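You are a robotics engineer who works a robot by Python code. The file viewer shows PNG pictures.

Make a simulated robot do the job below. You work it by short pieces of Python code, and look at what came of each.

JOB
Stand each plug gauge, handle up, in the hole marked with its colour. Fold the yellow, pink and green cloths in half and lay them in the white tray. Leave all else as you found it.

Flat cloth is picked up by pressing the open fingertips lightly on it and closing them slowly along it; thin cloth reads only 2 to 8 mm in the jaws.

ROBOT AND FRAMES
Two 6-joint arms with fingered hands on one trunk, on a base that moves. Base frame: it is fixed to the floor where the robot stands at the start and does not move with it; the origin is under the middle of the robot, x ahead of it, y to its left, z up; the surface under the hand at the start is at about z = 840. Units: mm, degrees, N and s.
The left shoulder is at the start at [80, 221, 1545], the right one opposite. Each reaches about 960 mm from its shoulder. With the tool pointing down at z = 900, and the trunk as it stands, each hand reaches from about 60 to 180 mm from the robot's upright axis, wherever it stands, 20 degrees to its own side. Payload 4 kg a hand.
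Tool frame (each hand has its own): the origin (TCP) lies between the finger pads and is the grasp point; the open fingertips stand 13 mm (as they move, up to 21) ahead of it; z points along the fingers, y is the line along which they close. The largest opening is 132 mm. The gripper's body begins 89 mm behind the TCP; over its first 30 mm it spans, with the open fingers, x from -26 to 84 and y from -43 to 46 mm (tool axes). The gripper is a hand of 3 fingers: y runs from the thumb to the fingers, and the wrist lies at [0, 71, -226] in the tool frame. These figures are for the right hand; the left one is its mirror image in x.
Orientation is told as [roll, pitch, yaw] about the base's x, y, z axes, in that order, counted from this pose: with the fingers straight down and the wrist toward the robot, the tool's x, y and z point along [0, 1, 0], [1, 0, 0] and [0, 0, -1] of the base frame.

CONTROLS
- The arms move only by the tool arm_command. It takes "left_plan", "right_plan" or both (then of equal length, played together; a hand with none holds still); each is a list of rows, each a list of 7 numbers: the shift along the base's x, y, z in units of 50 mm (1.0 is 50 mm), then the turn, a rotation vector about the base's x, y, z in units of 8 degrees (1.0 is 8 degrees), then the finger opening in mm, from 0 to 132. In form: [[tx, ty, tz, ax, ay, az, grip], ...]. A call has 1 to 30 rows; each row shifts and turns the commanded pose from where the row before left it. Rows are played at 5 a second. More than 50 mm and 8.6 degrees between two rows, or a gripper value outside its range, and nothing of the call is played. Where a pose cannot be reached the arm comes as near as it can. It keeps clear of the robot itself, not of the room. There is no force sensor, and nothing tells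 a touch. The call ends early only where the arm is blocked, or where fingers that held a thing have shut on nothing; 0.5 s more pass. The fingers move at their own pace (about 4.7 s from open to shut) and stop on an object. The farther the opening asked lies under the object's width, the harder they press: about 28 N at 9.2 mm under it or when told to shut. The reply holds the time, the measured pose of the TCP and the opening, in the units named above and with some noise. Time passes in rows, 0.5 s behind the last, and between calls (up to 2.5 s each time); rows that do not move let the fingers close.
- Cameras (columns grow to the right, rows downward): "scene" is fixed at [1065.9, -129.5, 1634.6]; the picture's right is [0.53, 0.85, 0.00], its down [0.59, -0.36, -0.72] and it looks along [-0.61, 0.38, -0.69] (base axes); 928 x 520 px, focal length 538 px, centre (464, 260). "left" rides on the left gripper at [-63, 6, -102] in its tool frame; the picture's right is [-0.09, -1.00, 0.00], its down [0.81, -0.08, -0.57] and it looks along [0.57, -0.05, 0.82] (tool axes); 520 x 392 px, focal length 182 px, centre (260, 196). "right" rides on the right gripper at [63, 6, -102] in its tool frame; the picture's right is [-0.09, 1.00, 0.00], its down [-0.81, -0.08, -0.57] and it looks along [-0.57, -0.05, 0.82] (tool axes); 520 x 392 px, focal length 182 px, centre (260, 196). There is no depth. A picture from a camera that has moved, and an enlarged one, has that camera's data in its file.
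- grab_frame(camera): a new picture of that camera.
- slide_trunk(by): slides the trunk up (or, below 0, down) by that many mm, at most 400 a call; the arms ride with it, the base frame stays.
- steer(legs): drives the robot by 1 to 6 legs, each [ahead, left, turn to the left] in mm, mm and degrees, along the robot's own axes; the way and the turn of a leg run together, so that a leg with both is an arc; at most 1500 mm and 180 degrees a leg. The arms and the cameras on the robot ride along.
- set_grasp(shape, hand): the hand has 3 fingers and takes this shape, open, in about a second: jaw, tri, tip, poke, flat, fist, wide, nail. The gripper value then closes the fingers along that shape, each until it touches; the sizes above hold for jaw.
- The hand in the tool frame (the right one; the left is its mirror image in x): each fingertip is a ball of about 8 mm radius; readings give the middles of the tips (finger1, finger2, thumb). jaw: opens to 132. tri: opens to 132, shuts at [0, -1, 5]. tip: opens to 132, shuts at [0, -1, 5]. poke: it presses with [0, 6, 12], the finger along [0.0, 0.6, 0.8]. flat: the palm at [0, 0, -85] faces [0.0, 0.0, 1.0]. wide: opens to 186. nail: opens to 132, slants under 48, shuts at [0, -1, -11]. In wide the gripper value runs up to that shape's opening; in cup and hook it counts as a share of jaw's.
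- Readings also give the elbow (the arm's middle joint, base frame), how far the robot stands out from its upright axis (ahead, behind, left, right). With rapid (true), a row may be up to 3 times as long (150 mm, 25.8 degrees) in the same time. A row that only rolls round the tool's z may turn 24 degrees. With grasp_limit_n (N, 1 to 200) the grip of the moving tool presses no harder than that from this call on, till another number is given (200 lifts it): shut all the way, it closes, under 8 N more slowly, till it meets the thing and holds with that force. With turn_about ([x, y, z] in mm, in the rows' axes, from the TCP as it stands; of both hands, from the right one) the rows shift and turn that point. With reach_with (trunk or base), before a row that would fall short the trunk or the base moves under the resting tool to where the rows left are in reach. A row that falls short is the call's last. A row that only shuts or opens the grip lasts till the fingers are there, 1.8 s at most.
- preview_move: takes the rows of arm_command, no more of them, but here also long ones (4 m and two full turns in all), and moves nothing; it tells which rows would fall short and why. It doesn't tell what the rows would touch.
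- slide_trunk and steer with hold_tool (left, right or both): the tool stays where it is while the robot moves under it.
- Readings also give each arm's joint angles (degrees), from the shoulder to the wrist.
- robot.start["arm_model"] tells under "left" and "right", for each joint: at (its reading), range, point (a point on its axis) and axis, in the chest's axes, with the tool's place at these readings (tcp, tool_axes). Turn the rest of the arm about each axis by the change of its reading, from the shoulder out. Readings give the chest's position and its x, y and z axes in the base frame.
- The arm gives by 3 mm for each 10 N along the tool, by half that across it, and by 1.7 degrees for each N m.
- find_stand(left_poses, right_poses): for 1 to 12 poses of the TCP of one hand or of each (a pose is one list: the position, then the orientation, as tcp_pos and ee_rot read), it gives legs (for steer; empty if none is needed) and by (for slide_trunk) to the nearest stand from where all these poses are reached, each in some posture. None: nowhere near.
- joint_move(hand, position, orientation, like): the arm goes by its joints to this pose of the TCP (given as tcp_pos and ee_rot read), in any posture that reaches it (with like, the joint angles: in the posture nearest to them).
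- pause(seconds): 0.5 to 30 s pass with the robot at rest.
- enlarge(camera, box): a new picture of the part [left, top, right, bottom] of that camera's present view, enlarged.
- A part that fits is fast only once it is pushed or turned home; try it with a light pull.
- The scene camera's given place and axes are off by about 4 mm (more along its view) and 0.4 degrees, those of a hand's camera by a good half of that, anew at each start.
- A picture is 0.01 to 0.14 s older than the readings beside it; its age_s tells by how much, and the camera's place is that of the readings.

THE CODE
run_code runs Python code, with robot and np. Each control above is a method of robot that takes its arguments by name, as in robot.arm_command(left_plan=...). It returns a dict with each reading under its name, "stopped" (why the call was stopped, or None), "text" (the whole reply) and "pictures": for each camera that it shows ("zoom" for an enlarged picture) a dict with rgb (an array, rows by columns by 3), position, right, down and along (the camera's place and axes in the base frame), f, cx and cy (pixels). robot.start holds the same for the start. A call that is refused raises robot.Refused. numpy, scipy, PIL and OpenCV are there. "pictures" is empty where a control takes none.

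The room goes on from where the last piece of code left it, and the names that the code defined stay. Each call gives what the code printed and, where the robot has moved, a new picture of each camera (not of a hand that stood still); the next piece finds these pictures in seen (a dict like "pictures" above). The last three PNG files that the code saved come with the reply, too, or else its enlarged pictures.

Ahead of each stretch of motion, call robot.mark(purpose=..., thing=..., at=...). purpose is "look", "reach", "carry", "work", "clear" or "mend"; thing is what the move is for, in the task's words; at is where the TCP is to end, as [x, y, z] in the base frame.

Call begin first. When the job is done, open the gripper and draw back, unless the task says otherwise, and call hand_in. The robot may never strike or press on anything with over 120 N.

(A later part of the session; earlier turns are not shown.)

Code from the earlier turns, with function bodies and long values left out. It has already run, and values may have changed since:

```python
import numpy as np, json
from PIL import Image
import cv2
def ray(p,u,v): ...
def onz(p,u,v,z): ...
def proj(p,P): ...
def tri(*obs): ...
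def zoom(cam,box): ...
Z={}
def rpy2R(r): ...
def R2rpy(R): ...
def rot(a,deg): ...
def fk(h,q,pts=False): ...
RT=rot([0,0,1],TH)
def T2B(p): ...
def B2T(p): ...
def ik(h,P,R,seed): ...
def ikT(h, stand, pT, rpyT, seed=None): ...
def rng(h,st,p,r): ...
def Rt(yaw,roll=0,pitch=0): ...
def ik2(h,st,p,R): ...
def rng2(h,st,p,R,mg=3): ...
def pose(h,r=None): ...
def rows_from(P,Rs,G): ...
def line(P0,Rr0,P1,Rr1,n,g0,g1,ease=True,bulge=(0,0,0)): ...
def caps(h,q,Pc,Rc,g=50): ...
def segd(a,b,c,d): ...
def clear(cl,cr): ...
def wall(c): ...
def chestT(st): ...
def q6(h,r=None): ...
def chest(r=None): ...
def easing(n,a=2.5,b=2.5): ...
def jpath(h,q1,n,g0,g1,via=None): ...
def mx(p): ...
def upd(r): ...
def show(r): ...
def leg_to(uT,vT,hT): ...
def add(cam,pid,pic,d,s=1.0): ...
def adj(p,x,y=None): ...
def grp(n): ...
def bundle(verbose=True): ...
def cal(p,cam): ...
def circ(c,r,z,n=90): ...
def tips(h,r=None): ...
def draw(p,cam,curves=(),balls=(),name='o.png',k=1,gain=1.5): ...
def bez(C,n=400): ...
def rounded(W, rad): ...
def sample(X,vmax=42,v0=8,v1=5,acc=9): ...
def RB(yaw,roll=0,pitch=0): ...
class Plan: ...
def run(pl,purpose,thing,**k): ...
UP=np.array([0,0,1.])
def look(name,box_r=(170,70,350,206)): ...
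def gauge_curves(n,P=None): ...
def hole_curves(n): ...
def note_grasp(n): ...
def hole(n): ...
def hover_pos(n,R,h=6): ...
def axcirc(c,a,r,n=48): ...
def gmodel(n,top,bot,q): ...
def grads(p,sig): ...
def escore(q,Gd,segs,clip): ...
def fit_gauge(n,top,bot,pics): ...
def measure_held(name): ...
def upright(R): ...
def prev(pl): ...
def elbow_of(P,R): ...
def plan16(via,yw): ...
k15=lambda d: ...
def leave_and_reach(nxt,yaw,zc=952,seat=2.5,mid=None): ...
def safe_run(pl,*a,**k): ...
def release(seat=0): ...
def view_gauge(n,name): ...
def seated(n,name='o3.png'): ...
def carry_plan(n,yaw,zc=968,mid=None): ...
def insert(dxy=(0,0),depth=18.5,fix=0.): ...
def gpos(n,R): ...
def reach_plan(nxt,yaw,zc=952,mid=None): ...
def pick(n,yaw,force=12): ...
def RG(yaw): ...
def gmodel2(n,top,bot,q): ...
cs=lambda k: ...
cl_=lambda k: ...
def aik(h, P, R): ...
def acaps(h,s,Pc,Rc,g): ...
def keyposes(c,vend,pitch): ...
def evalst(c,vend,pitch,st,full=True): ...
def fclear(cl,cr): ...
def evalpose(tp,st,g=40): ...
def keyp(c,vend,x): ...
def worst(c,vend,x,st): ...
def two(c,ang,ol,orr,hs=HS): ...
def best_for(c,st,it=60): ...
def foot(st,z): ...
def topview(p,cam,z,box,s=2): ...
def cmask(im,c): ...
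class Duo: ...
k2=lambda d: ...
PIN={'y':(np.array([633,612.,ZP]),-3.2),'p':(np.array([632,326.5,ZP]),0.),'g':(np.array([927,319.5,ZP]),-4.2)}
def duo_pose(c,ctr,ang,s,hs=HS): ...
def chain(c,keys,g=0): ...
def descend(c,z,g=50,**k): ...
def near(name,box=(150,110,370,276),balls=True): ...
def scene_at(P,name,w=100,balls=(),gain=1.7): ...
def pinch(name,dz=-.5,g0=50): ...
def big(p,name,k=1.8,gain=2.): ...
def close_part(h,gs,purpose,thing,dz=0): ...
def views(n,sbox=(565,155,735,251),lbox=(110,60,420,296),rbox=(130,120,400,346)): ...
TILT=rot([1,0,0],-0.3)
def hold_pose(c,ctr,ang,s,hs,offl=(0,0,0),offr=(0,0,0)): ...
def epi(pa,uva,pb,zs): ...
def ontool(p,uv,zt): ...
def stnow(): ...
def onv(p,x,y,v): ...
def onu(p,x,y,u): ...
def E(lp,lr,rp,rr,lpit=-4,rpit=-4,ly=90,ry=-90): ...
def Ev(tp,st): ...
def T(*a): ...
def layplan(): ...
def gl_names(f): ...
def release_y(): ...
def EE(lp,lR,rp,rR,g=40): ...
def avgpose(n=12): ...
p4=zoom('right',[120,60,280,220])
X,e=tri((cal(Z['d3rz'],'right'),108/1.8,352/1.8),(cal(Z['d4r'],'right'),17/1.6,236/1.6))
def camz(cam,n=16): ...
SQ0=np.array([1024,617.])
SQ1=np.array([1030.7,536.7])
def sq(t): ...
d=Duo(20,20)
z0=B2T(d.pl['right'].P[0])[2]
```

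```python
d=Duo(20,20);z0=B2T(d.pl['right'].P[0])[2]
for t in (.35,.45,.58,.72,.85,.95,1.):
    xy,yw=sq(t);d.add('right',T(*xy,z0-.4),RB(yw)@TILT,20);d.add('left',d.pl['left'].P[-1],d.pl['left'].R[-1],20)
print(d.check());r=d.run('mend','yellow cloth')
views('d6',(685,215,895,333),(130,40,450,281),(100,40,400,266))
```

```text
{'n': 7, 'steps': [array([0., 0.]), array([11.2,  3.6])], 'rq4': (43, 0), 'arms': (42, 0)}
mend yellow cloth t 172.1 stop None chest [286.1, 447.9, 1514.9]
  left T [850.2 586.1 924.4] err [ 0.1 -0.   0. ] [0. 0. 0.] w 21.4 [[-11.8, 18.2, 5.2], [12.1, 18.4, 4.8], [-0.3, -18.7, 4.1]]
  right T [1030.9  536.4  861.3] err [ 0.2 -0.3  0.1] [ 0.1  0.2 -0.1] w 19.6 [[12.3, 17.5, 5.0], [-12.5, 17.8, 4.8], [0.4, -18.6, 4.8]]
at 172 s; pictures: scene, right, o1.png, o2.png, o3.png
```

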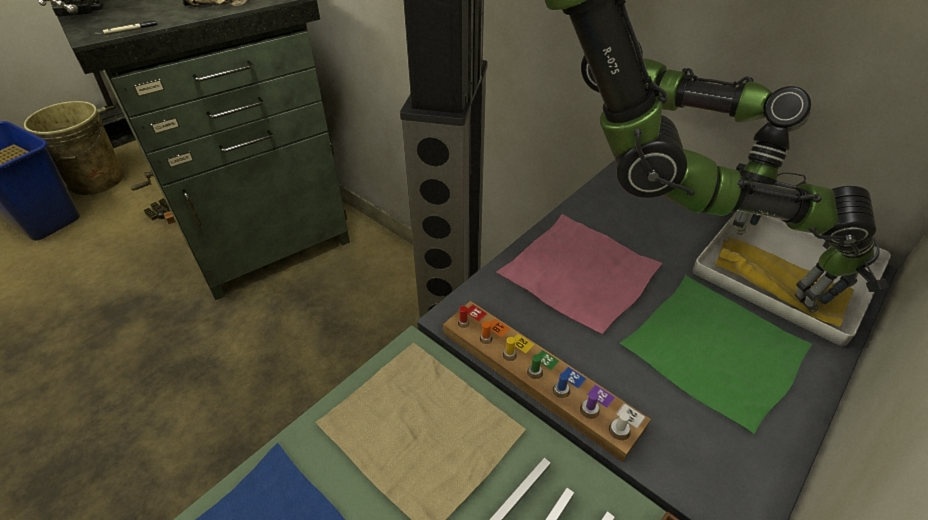

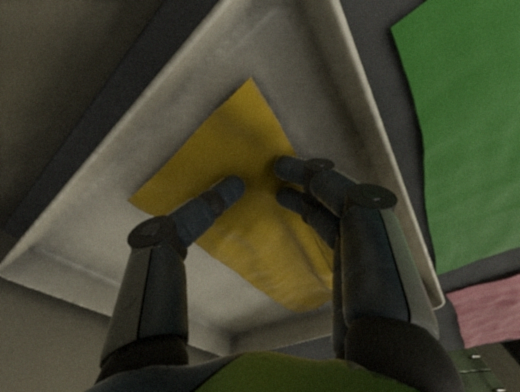

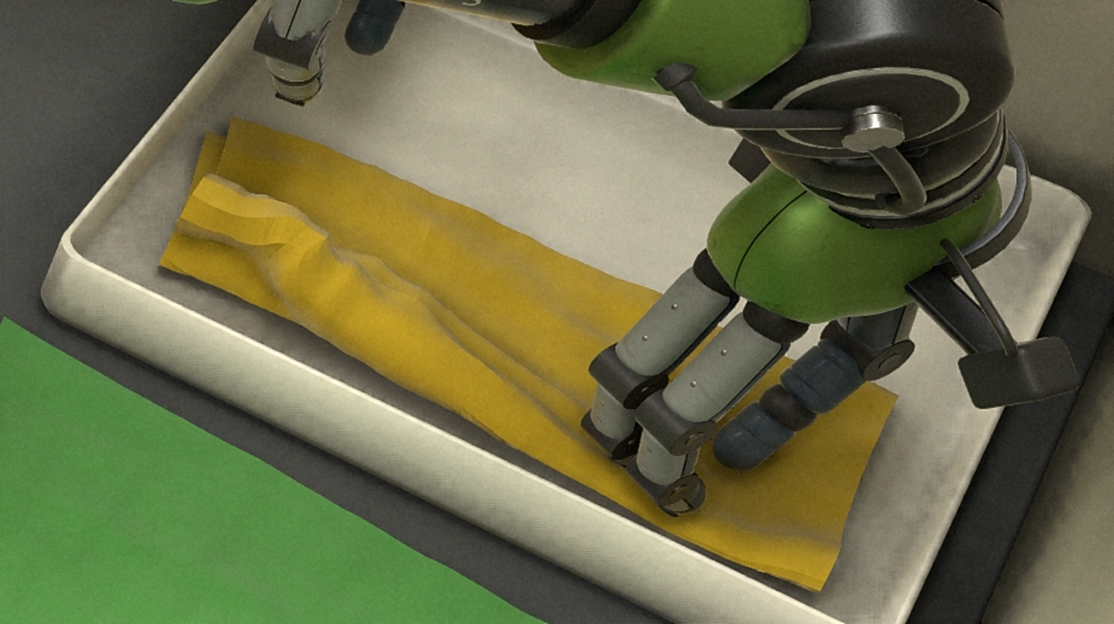

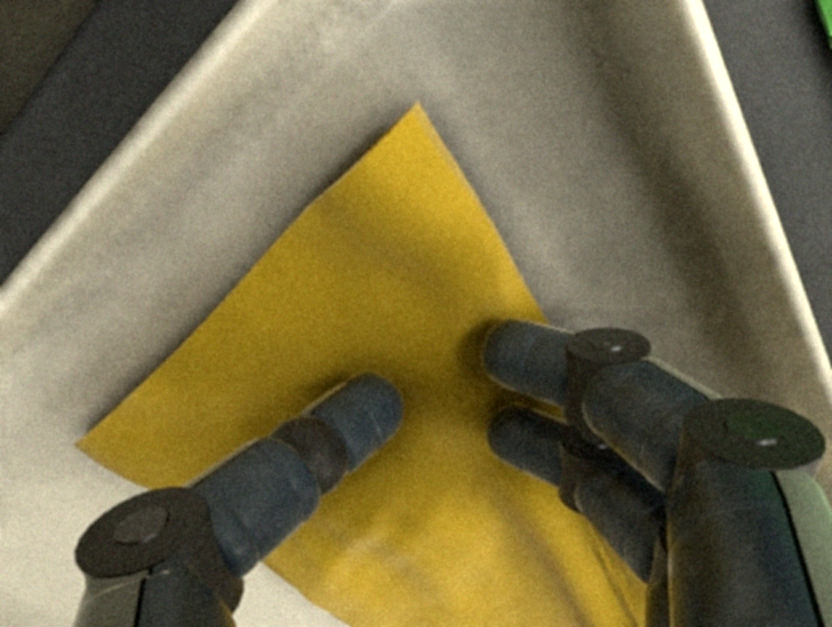

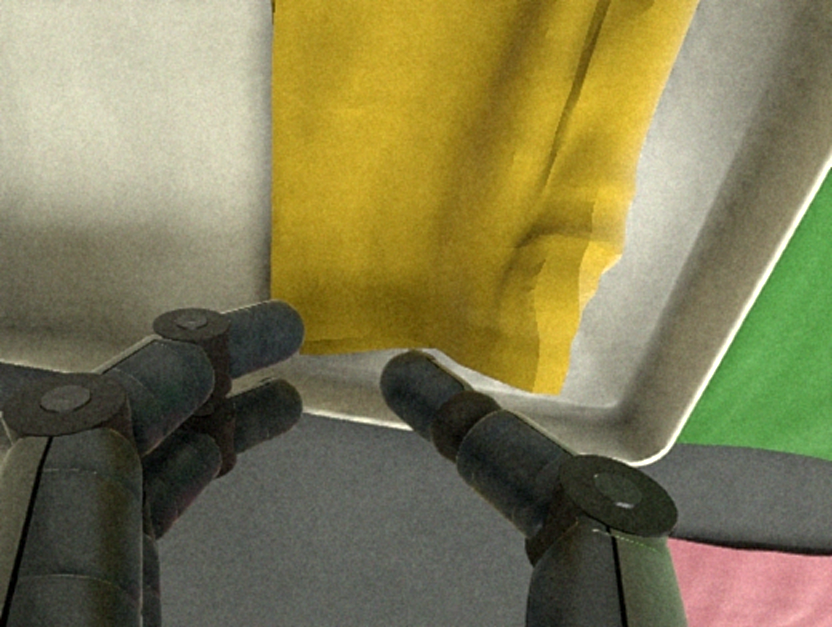

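```python
d=Duo(20,20);Pr,Rr=d.pl['right'].P[0],d.pl['right'].R[0]
for i,(p_,ro,pi_) in enumerate([((851,584,919),7,-4.5),((854,578,907),5,-3.5),((857,567,893),3,-2),((858,555,882),1,-1),((858,545,874),0,0),((858,537,868),0,0),((858,531,864),0,0),((858,529,862),0,0)]):
    d.add('left',T(*p_),RB(90,ro,pi_),20);d.add('right',Pr-UP*min(1.2,.6*(i+1)),Rr,20)
print(d.check());r=d.run('mend','yellow cloth')
views('d7',(685,215,895,333),(130,60,450,301),(100,100,400,326))
```

```text
{'n': 8, 'steps': [array([18.1,  2.5]), array([0.6, 0. ])], 'arms': (37, 8)}
mend yellow cloth t 174.3 stop None chest [286.2, 447.9, 1514.9]
  left T [858.  528.3 862.8] err [-0.  -0.7  0.8] [-0.3 -0.3  0.1] w 19.6 [[-11.8, 18.2, 5.2], [12.1, 18.4, 4.8], [-0.3, -18.7, 4.1]]
  right T [1031.2  535.9  860.3] err [ 0.4 -0.5  0.2] [0. 0. 0.] w 19.6 [[12.3, 17.5, 5.0], [-12.5, 17.8, 4.8], [0.4, -18.6, 4.8]]
at 174 s; pictures: scene, left, o1.png, o2.png, o3.png
```

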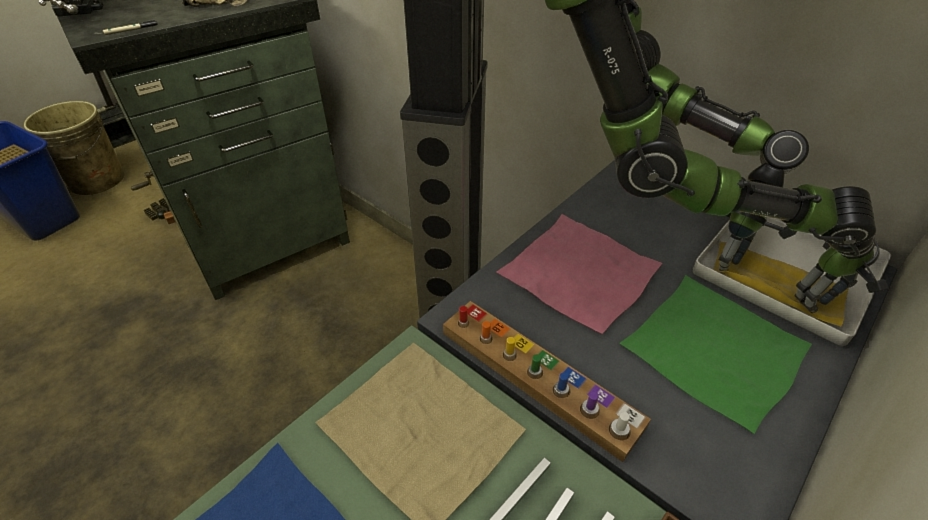

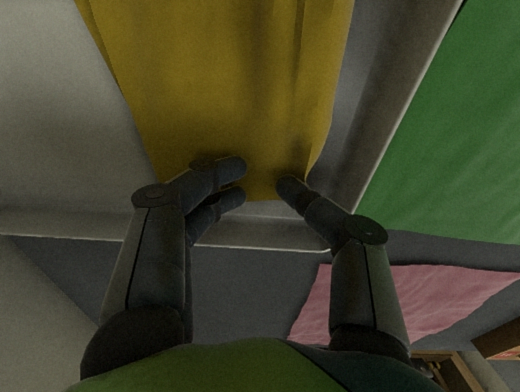

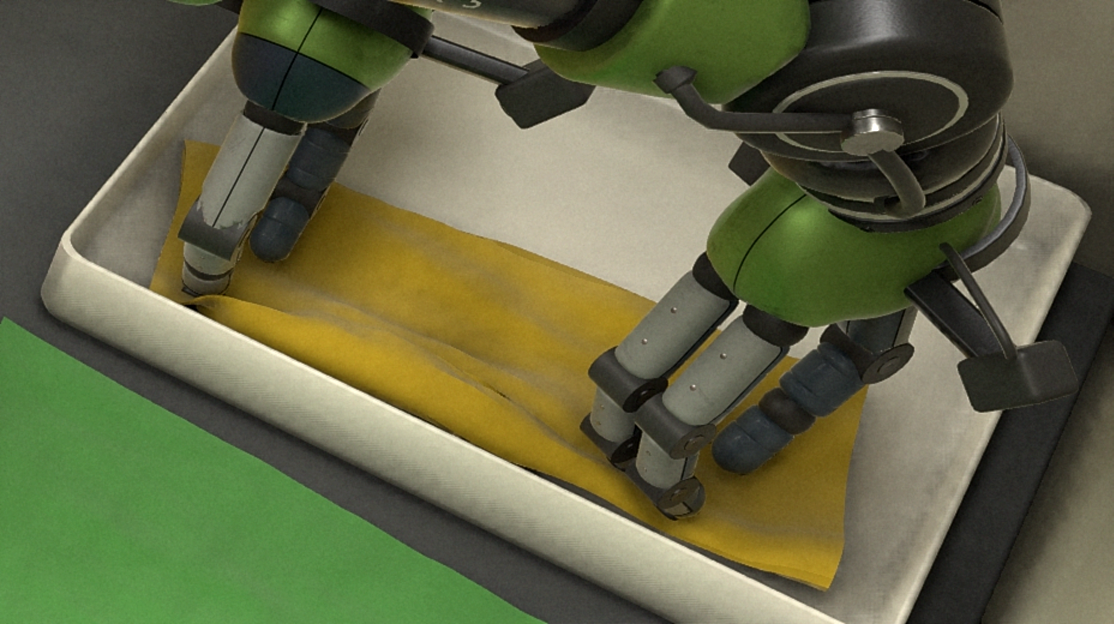

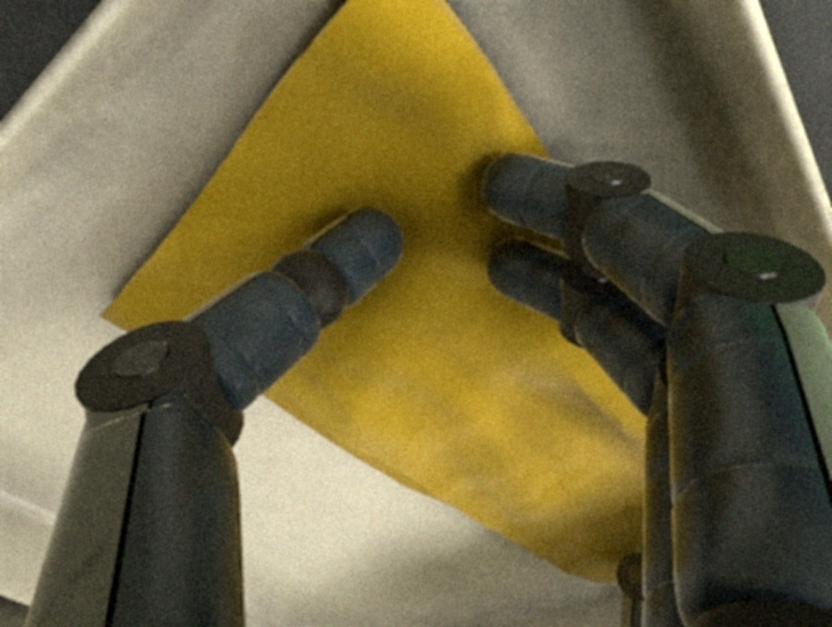

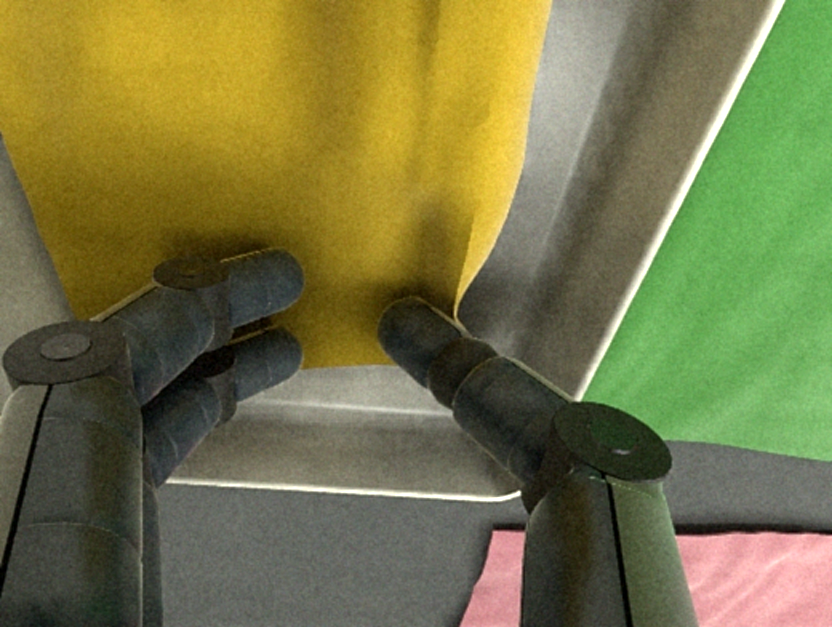

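```python
def cat(d,e):
    return d
ctr,a=PIN['p'];tp=duo_pose('p',np.r_[ctr[:2],864],a,0)
d=Duo(20,20)
Lp=B2T(d.pl['left'].P[0]);Rp=B2T(d.pl['right'].P[0]);Le=B2T(tp['left'][0]);Re=B2T(tp['right'][0])
d.go({'left':[T(Lp[0],Lp[1],935),T(Le[0]+15,Le[1]+10,925),T2B(Le)],'right':[T(Rp[0],Rp[1],935),T(Re[0]+15,Re[1]+10,925),T2B(Re)]},{h:tp[h][1] for h in tp},g=52,rad=45,rs=(.12,.85),gs=(.15,.8),vmax=42,v0=5,v1=4,acc=8)
print(d.check());print(d.prev())
for h in('left','right'): print(h,[tuple(int(x) for x in B2T(p).round()) for p in d.pl[h].P])
```

```text
{'n': 17, 'steps': [array([39.1,  0.1]), array([39.2,  3.7])], 'rbody': (44, 16), 'arms': (38, 3)}
['every row is in reach']
left [(858, 528, 863), (858, 528, 867), (858, 528, 880), (858, 528, 899), (849, 522, 923), (822, 505, 934), (789, 484, 933), (756, 463, 932), (723, 442, 931), (690, 421, 929), (657, 400, 928), (624, 379, 927), (591, 358, 926), (565, 341, 915), (551, 332, 896), (546, 329, 878), (543, 327, 868), (542, 326, 864)]
right [(1031, 536, 860), (1031, 536, 865), (1031, 536, 877), (1031, 536, 897), (1023, 531, 922), (998, 513, 934), (965, 491, 933), (933, 469, 932), (900, 447, 931), (868, 425, 929), (836, 403, 928), (803, 381, 927), (771, 359, 926), (745, 342, 916), (731, 332, 896), (726, 329, 878), (723, 327, 868), (722, 326, 864)]
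at 174 s; pictures: scene
```

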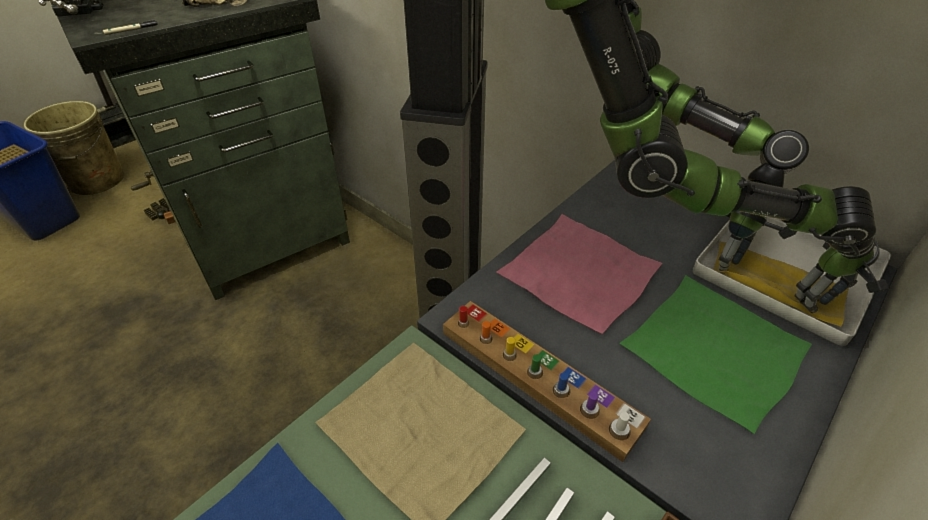

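```python
Z['pink0']=zoom('scene',[480,205,690,340])
r=d.run('reach','pink cloth')
Z['e0s']=zoom('scene',[685,215,895,333]);big(Z['e0s'],'o1.png',k=1.2,gain=1.8)
im,U,V=topview(Z['pink0'],'scene',844,(470,790,170,490),2);im=np.clip(im*1.8,0,255).astype(np.uint8).copy()
for h in('left','right'):
    for t in tips(h):
        q=B2T(t);cv2.circle(im,(int((490-q[1])*2),int((790-q[0])*2)),16,(0,0,255),1)
Image.fromarray(im).save('o2.png')
m=cmask(topview(Z['pink0'],'scene',844,(470,790,170,490),2)[0],'p')
for u in (515,542,580,630,680,722,745):
    row=m[int((790-u)*2)];vs=V[row];print(u,vs.min(),vs.max(),(vs.min()+vs.max())/2)
col=m[:,int((490-326.5)*2)];print(U[col].min(),U[col].max())
```

```text
reach pink cloth t 178.9 stop None chest [283.5, 445.5, 1514.9]
  left T [541.6 327.  863.6] err [-0.4  0.5 -0.4] [-0.1  0.2 -0.3] w 51.3 [[-12.2, 33.9, 5.1], [12.3, 34.3, 4.6], [-0.1, -35.2, 4.1]]
  right T [721.2 326.9 863.5] err [-0.8  0.4 -0.5] [ 0.2 -0.4 -0.3] w 51.5 [[12.2, 34.0, 5.3], [-11.9, 34.1, 4.6], [-0.1, -34.4, 4.3]]
515 202.0 453.0 327.5
542 202.5 451.5 327.0
580 203.5 453.0 328.25
630 197.5 454.0 325.75
680 198.5 447.5 323.0
722 201.5 450.0 325.75
745 203.0 453.5 328.25
507.0 763.5
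at 179 s; pictures: scene, right, left, o1.png, o2.png
```

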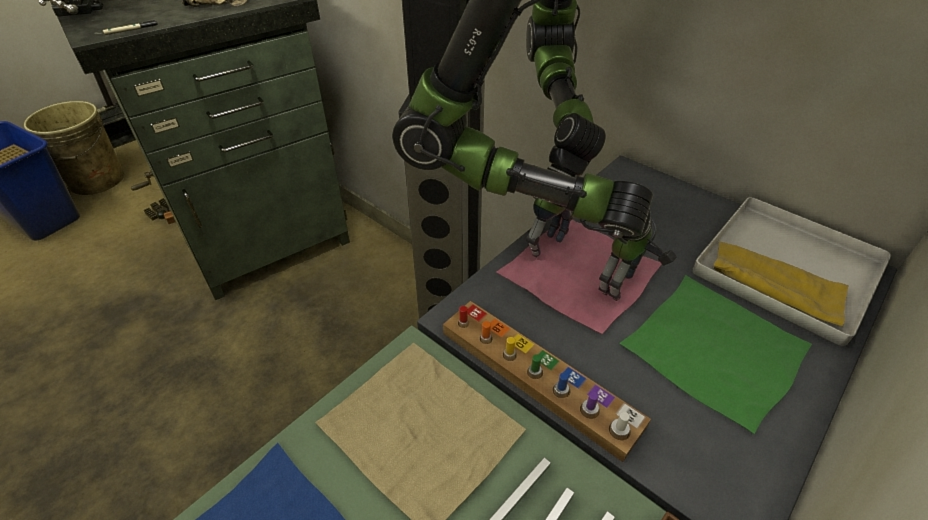

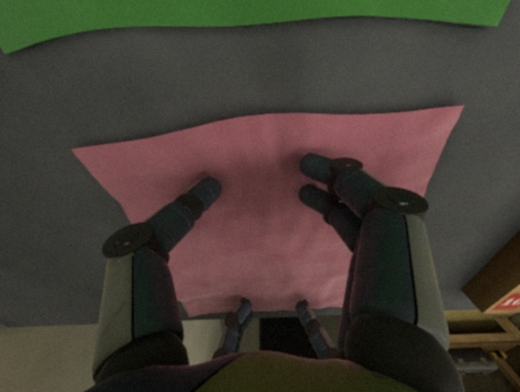

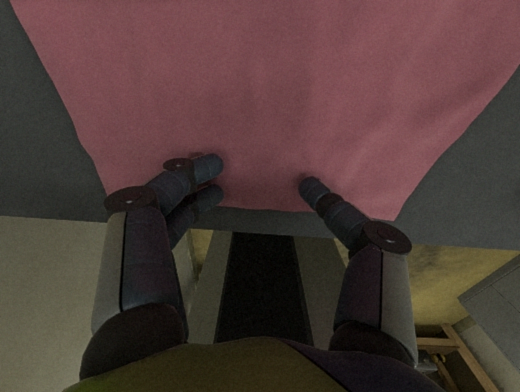

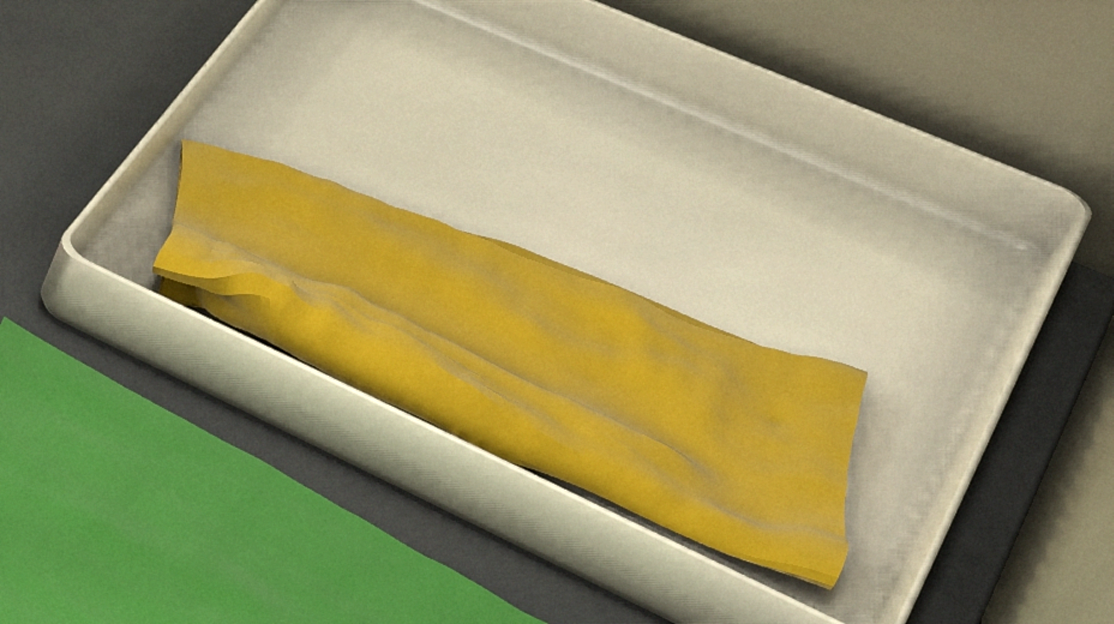

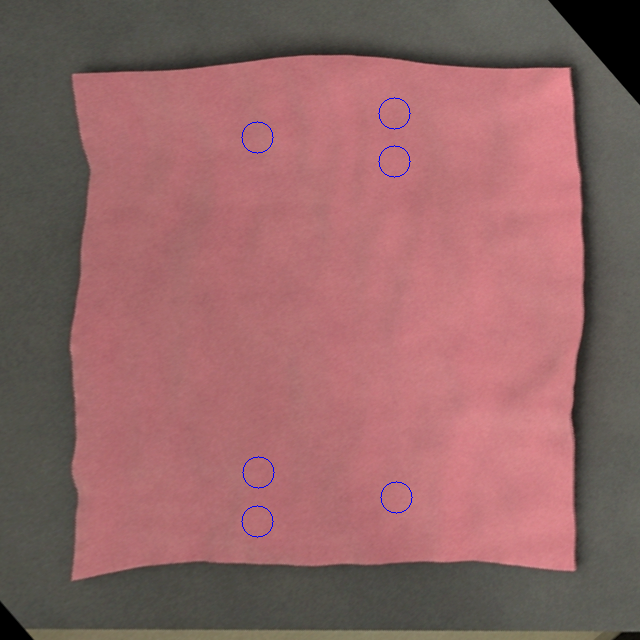

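```python
def press(c,g,zs):
    ctr,a=PIN[c];d=Duo(g,g)
    for z in zs:
        tp=duo_pose(c,np.r_[ctr[:2],z],a,0)
        for h in tp:d.add(h,*tp[h],g)
    return d
d=press('p',52,[859,856,854,852.6]);print(d.check());r=d.run('reach','pink cloth')
print(camz('left',1),camz('right',1))
```

```text
{'n': 4, 'steps': [array([4.7, 0.4]), array([4.6, 0.5])], 'rbody': (44, 1)}
reach pink cloth t 180.0 stop None chest [282.8, 445.6, 1515.1]
  left T [542.3 326.  854.8] err [ 0.3 -0.5  2.2] [ 0.2 -0.1  0.2] w 51.5 [[-12.2, 33.9, 5.1], [12.3, 34.3, 4.6], [-0.1, -35.2, 4.1]]
  right T [722.5 326.5 855. ] err [0.5 0.  2.4] [-0.  -0.2  0.2] w 51.8 [[12.2, 34.0, 5.3], [-11.9, 34.1, 4.6], [-0.1, -34.4, 4.3]]
(array([542.3, 325.8, 855.3]), np.float64(0.0)) (array([722.7, 327.1, 854.8]), np.float64(0.0))
at 180 s; pictures: scene, right, left
```

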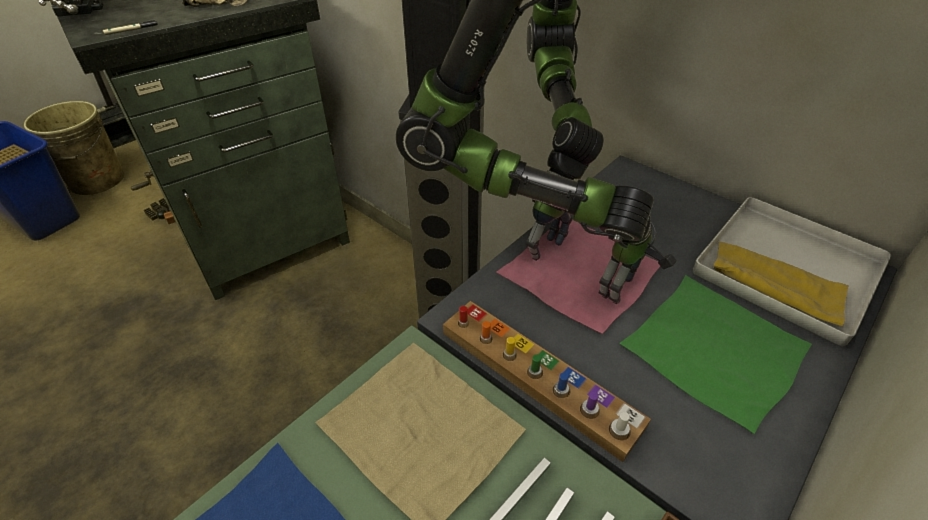

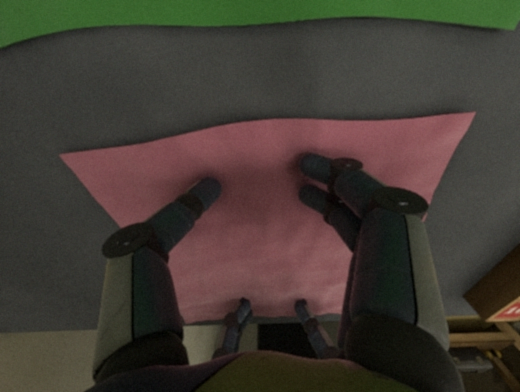

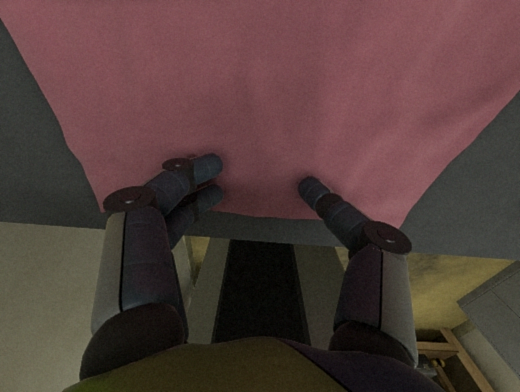

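```python
def close_both(g0,gs,purpose,thing):
    d=Duo(g0,g0)
    for g in gs:
        for h in('left','right'): d.add(h,d.pl[h].P[0],d.pl[h].R[0],g)
    return d.run(purpose,thing)
r=close_both(52,[48,44,40,36,32,28,24,20],'reach','pink cloth')
views('e1',(480,205,690,323),(110,60,420,296),(130,80,400,283))
```

```text
reach pink cloth t 183.1 stop stopped in row 5 (right hand): the held thing left the tool; the commanded pose is now the measured one chest [283.2, 445.2, 1514.9]
  left T [542.2 326.  854. ] err [-0.1  0.  -0.8] [ 0.2  0.1 -0. ] w 20.0 [[-11.7, 16.5, 4.1], [11.9, 15.4, 4.4], [-0.9, -16.2, 2.7]]
  right T [722.9 326.7 855.2] err [0.4 0.2 0.2] [-0.   0.1 -0. ] w 33.4 [[12.2, 25.7, 6.4], [-12.2, 25.9, 5.9], [0.3, -24.7, 4.0]]
at 183 s; pictures: scene, right, left, o1.png, o2.png, o3.png
```

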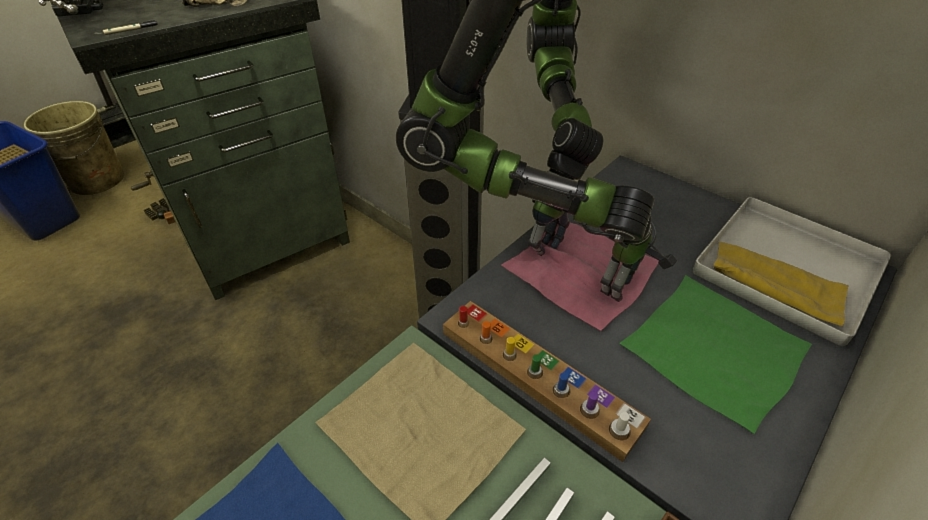

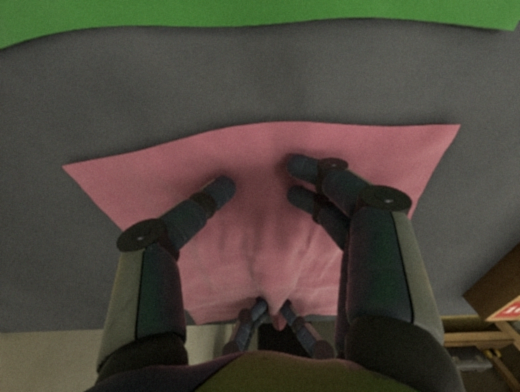

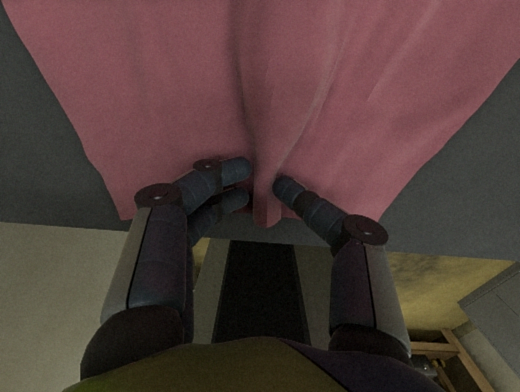

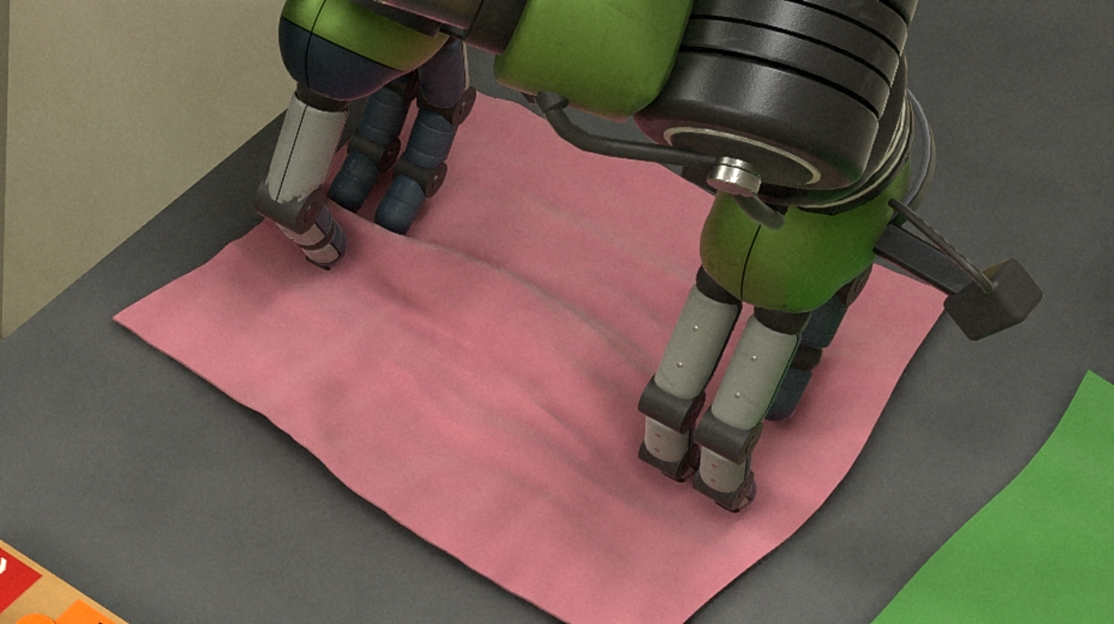

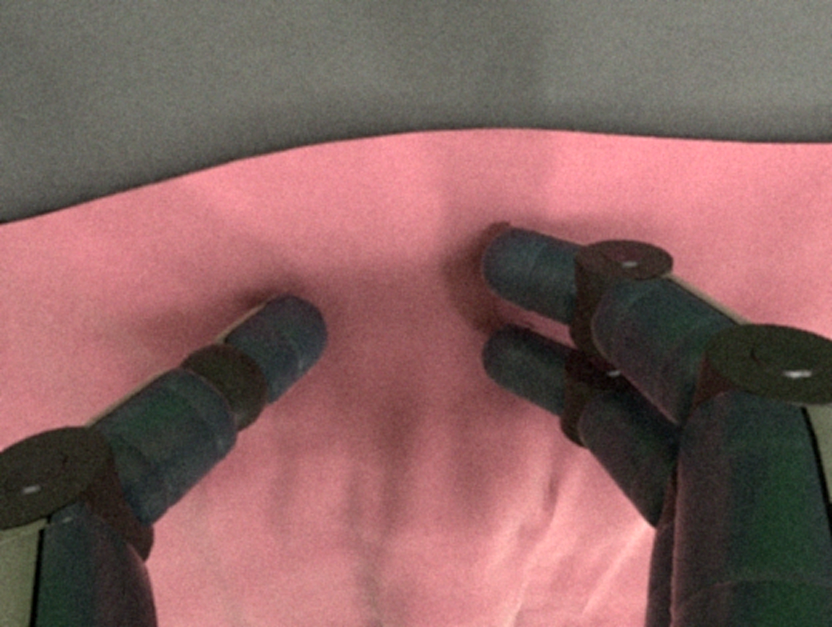

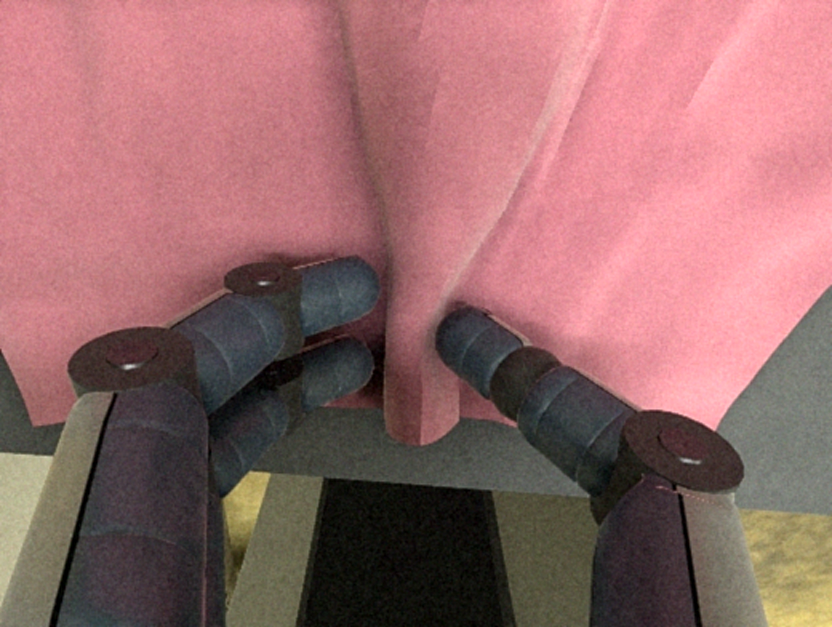

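```python
d=Duo(20,33)
Pr=d.pl['right'].P[0];Rr=duo_pose('p',*PIN['p'],0)['right'][1]
for gl,gr,dz in [(17,33,2),(14,38,4),(11,44,4.5),(8,50,4.5),(5,54,4.5),(3,54,4.5)]:
    d.add('left',d.pl['left'].P[0],d.pl['left'].R[0],gl);d.add('right',Pr+UP*dz,Rr,gr)
r=d.run('mend','pink cloth')
views('e2',(480,205,690,323),(110,60,420,296),(130,80,400,283))
```

```text
mend pink cloth t 185.5 stop None chest [283.4, 445.5, 1514.9]
  left T [542.5 326.3 853.9] err [ 0.3  0.3 -0.1] [-0.1 -0.   0. ] w 6.2 [[-10.9, 8.2, 4.2], [12.3, 7.2, 3.8], [-0.1, -5.3, 1.1]]
  right T [722.7 326.3 858.7] err [-0.2 -0.4 -1. ] [-0.2 -0.1  0.2] w 53.6 [[11.7, 33.6, 5.4], [-12.2, 34.9, 4.5], [0.4, -35.8, 3.9]]
at 186 s; pictures: scene, right, left, o1.png, o2.png, o3.png
```

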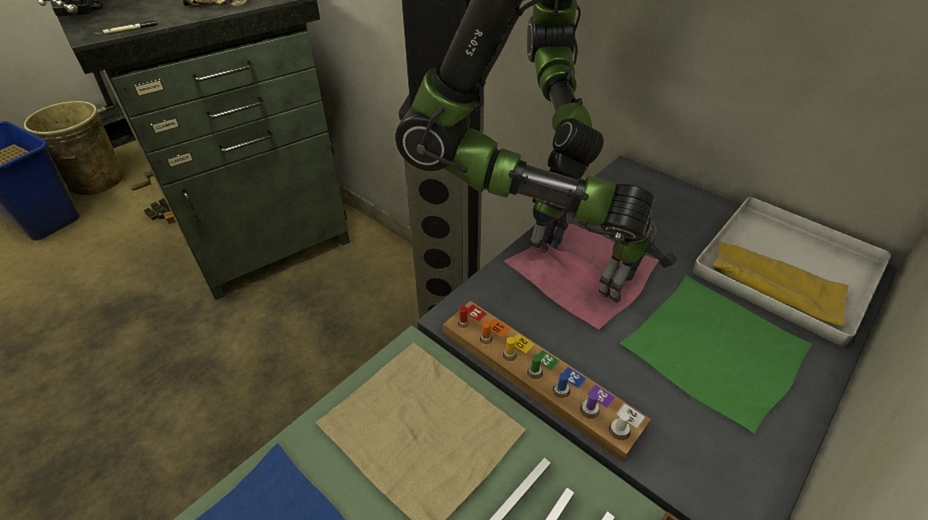

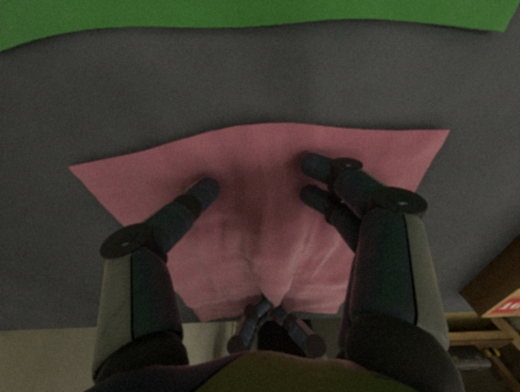

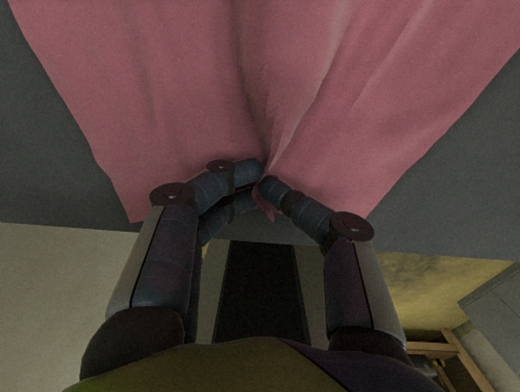

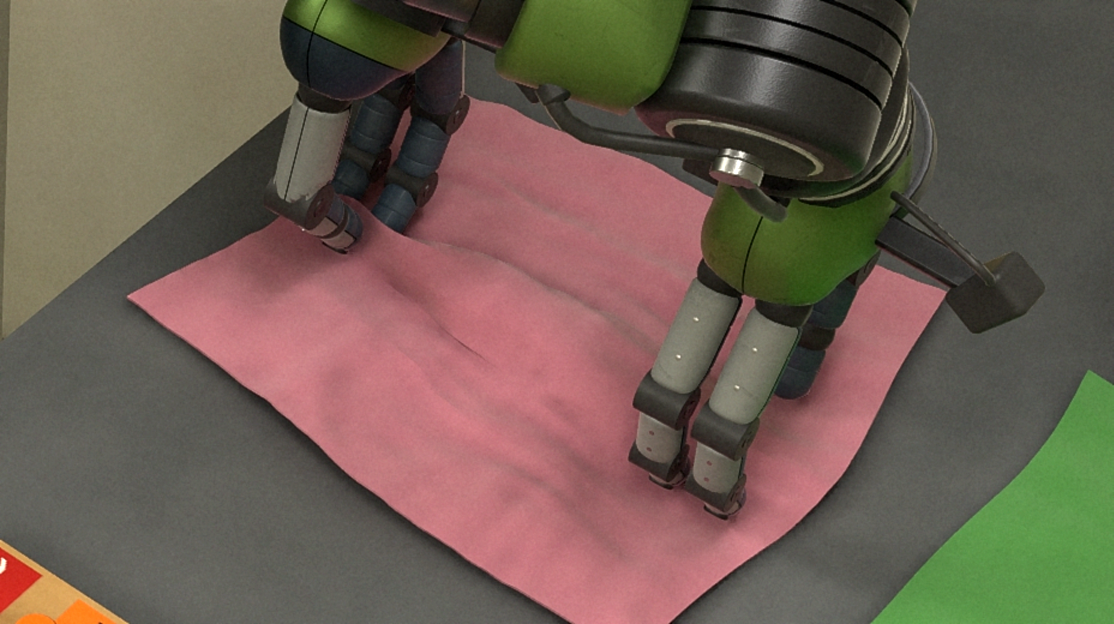

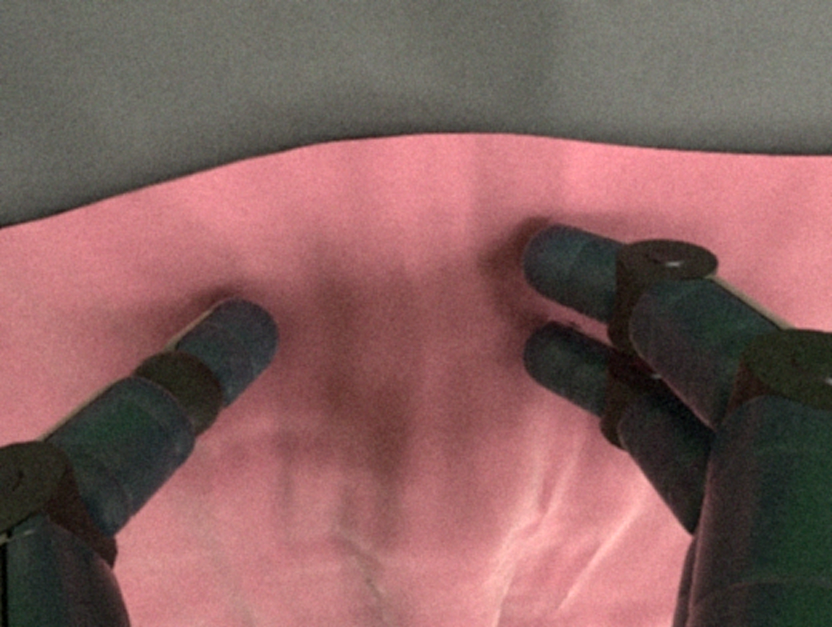

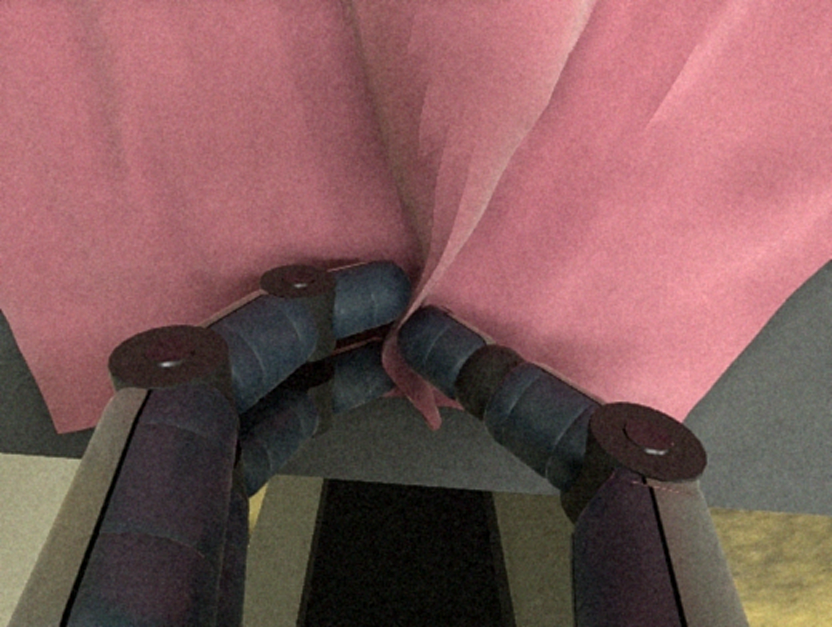

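```python
p=robot.grab_frame(camera='right')['pictures']['right'];q=cal(p,'right')
print(B2T(onz(q,68,166.5,844)).round(1),B2T(onz(q,450,130,844)).round(1))
ps0=zoom('scene',[480,205,690,340]);im,U,V=topview(ps0,'scene',844,(470,790,170,490),2);m=cmask(im,'p')
for u in (515,542,580,630,680,722,740):
    row=m[int((790-u)*2)];vs=V[row];print(u,vs.min(),vs.max(),(vs.min()+vs.max())/2)
im2,_,_=topview(p,'right',844,(470,790,170,490),2)
o=np.clip(np.hstack([im,im2])*1.8,0,255).astype(np.uint8).copy()
for h in('left','right'):
    for t in tips(h):
        q_=B2T(t)
        for off in (0,640): cv2.circle(o,(off+int((490-q_[1])*2),int((790-q_[0])*2)),16,(0,0,255),1)
Image.fromarray(o).save('o1.png')
for h in('left','right'):
    R_=RT.T@pose(h)[1];print(h,R_[2].round(4),[B2T(t).round(1) for t in tips(h)])
```

```text
[743.6 458.7 844. ] [745.8 206.4 844. ]
515 235.0 320.5 277.75
542 232.5 439.0 335.75
580 226.5 442.0 334.25
630 215.5 447.0 331.25
680 210.5 324.0 267.25
722 210.0 455.0 332.5
740 209.5 458.0 333.75
left [-0.  0. -1.] [array([553.4, 334.6, 849.8]), array([530.2, 333.5, 850.1]), array([542.6, 321.1, 852.7])]
right [-0.  0. -1.] [array([734.5, 292.7, 853.6]), array([710.6, 291.3, 854.5]), array([722.9, 362. , 854.5])]
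at 186 s; pictures: o1.png
```

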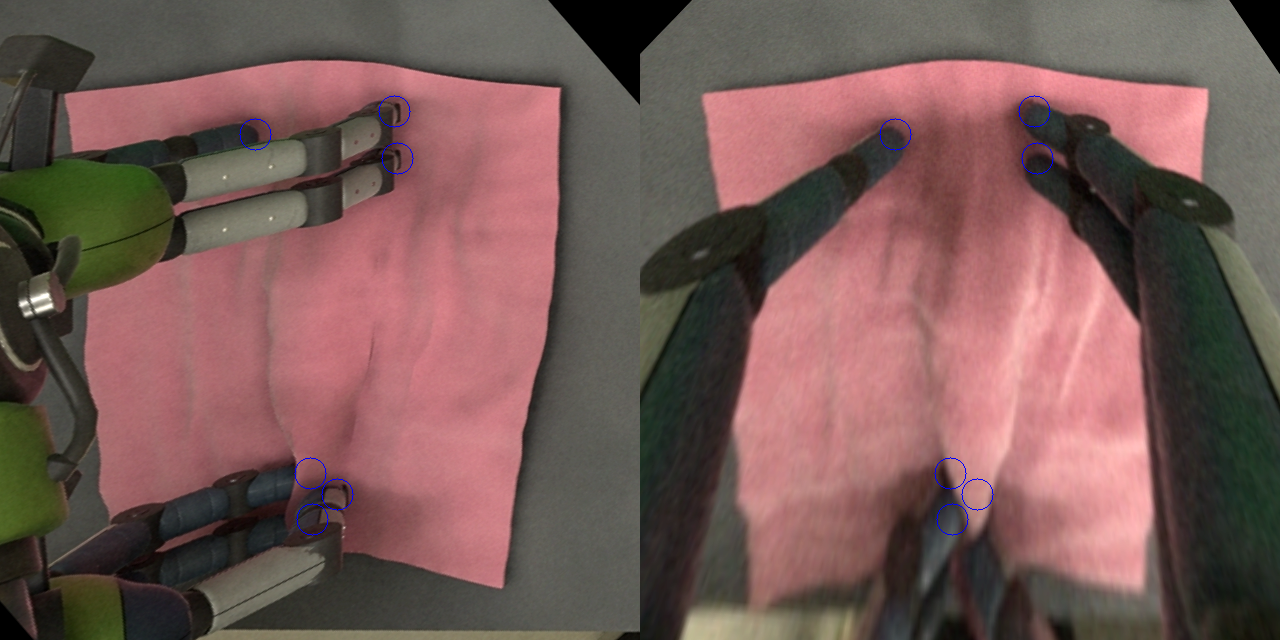

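```python
pl_=robot.grab_frame(camera='left')['pictures']['left']
ims=[]
for p_ in (Z['e1l'],pl_):
    im,U,V=topview(p_,'left',844,(470,660,200,460),2.4);ims.append(np.clip(im*2.2,0,255).astype(np.uint8));m=cmask(im,'p')
    for u in (510,525,542,580,630):
        row=im[int((660-u)*2.4)].astype(float)+1;vs=V[(row[:,0]>1.35*row[:,1])&(row[:,0]>50)];print(u,vs.min().round(1) if len(vs) else None,vs.max().round(1) if len(vs) else None,end=' | ')
    print()
Image.fromarray(np.hstack(ims)).save('o1.png')
z=zoom('left',[215,150,315,225]);big(z,'o2.png',k=1.6,gain=2.4);Z['e2lz']=z
z=zoom('scene',[515,225,575,259]);big(z,'o3.png',k=1.1,gain=2.2);Z['e2sz']=z
```

```text
510 289.6 439.2 | 525 226.7 437.9 | 542 224.2 431.7 | 580 230.4 417.9 | 630 None None | 
510 313.7 432.5 | 525 237.5 432.9 | 542 233.3 436.7 | 580 222.5 440.0 | 630 213.3 358.3 |
at 186 s; pictures: o1.png, o2.png, o3.png
```

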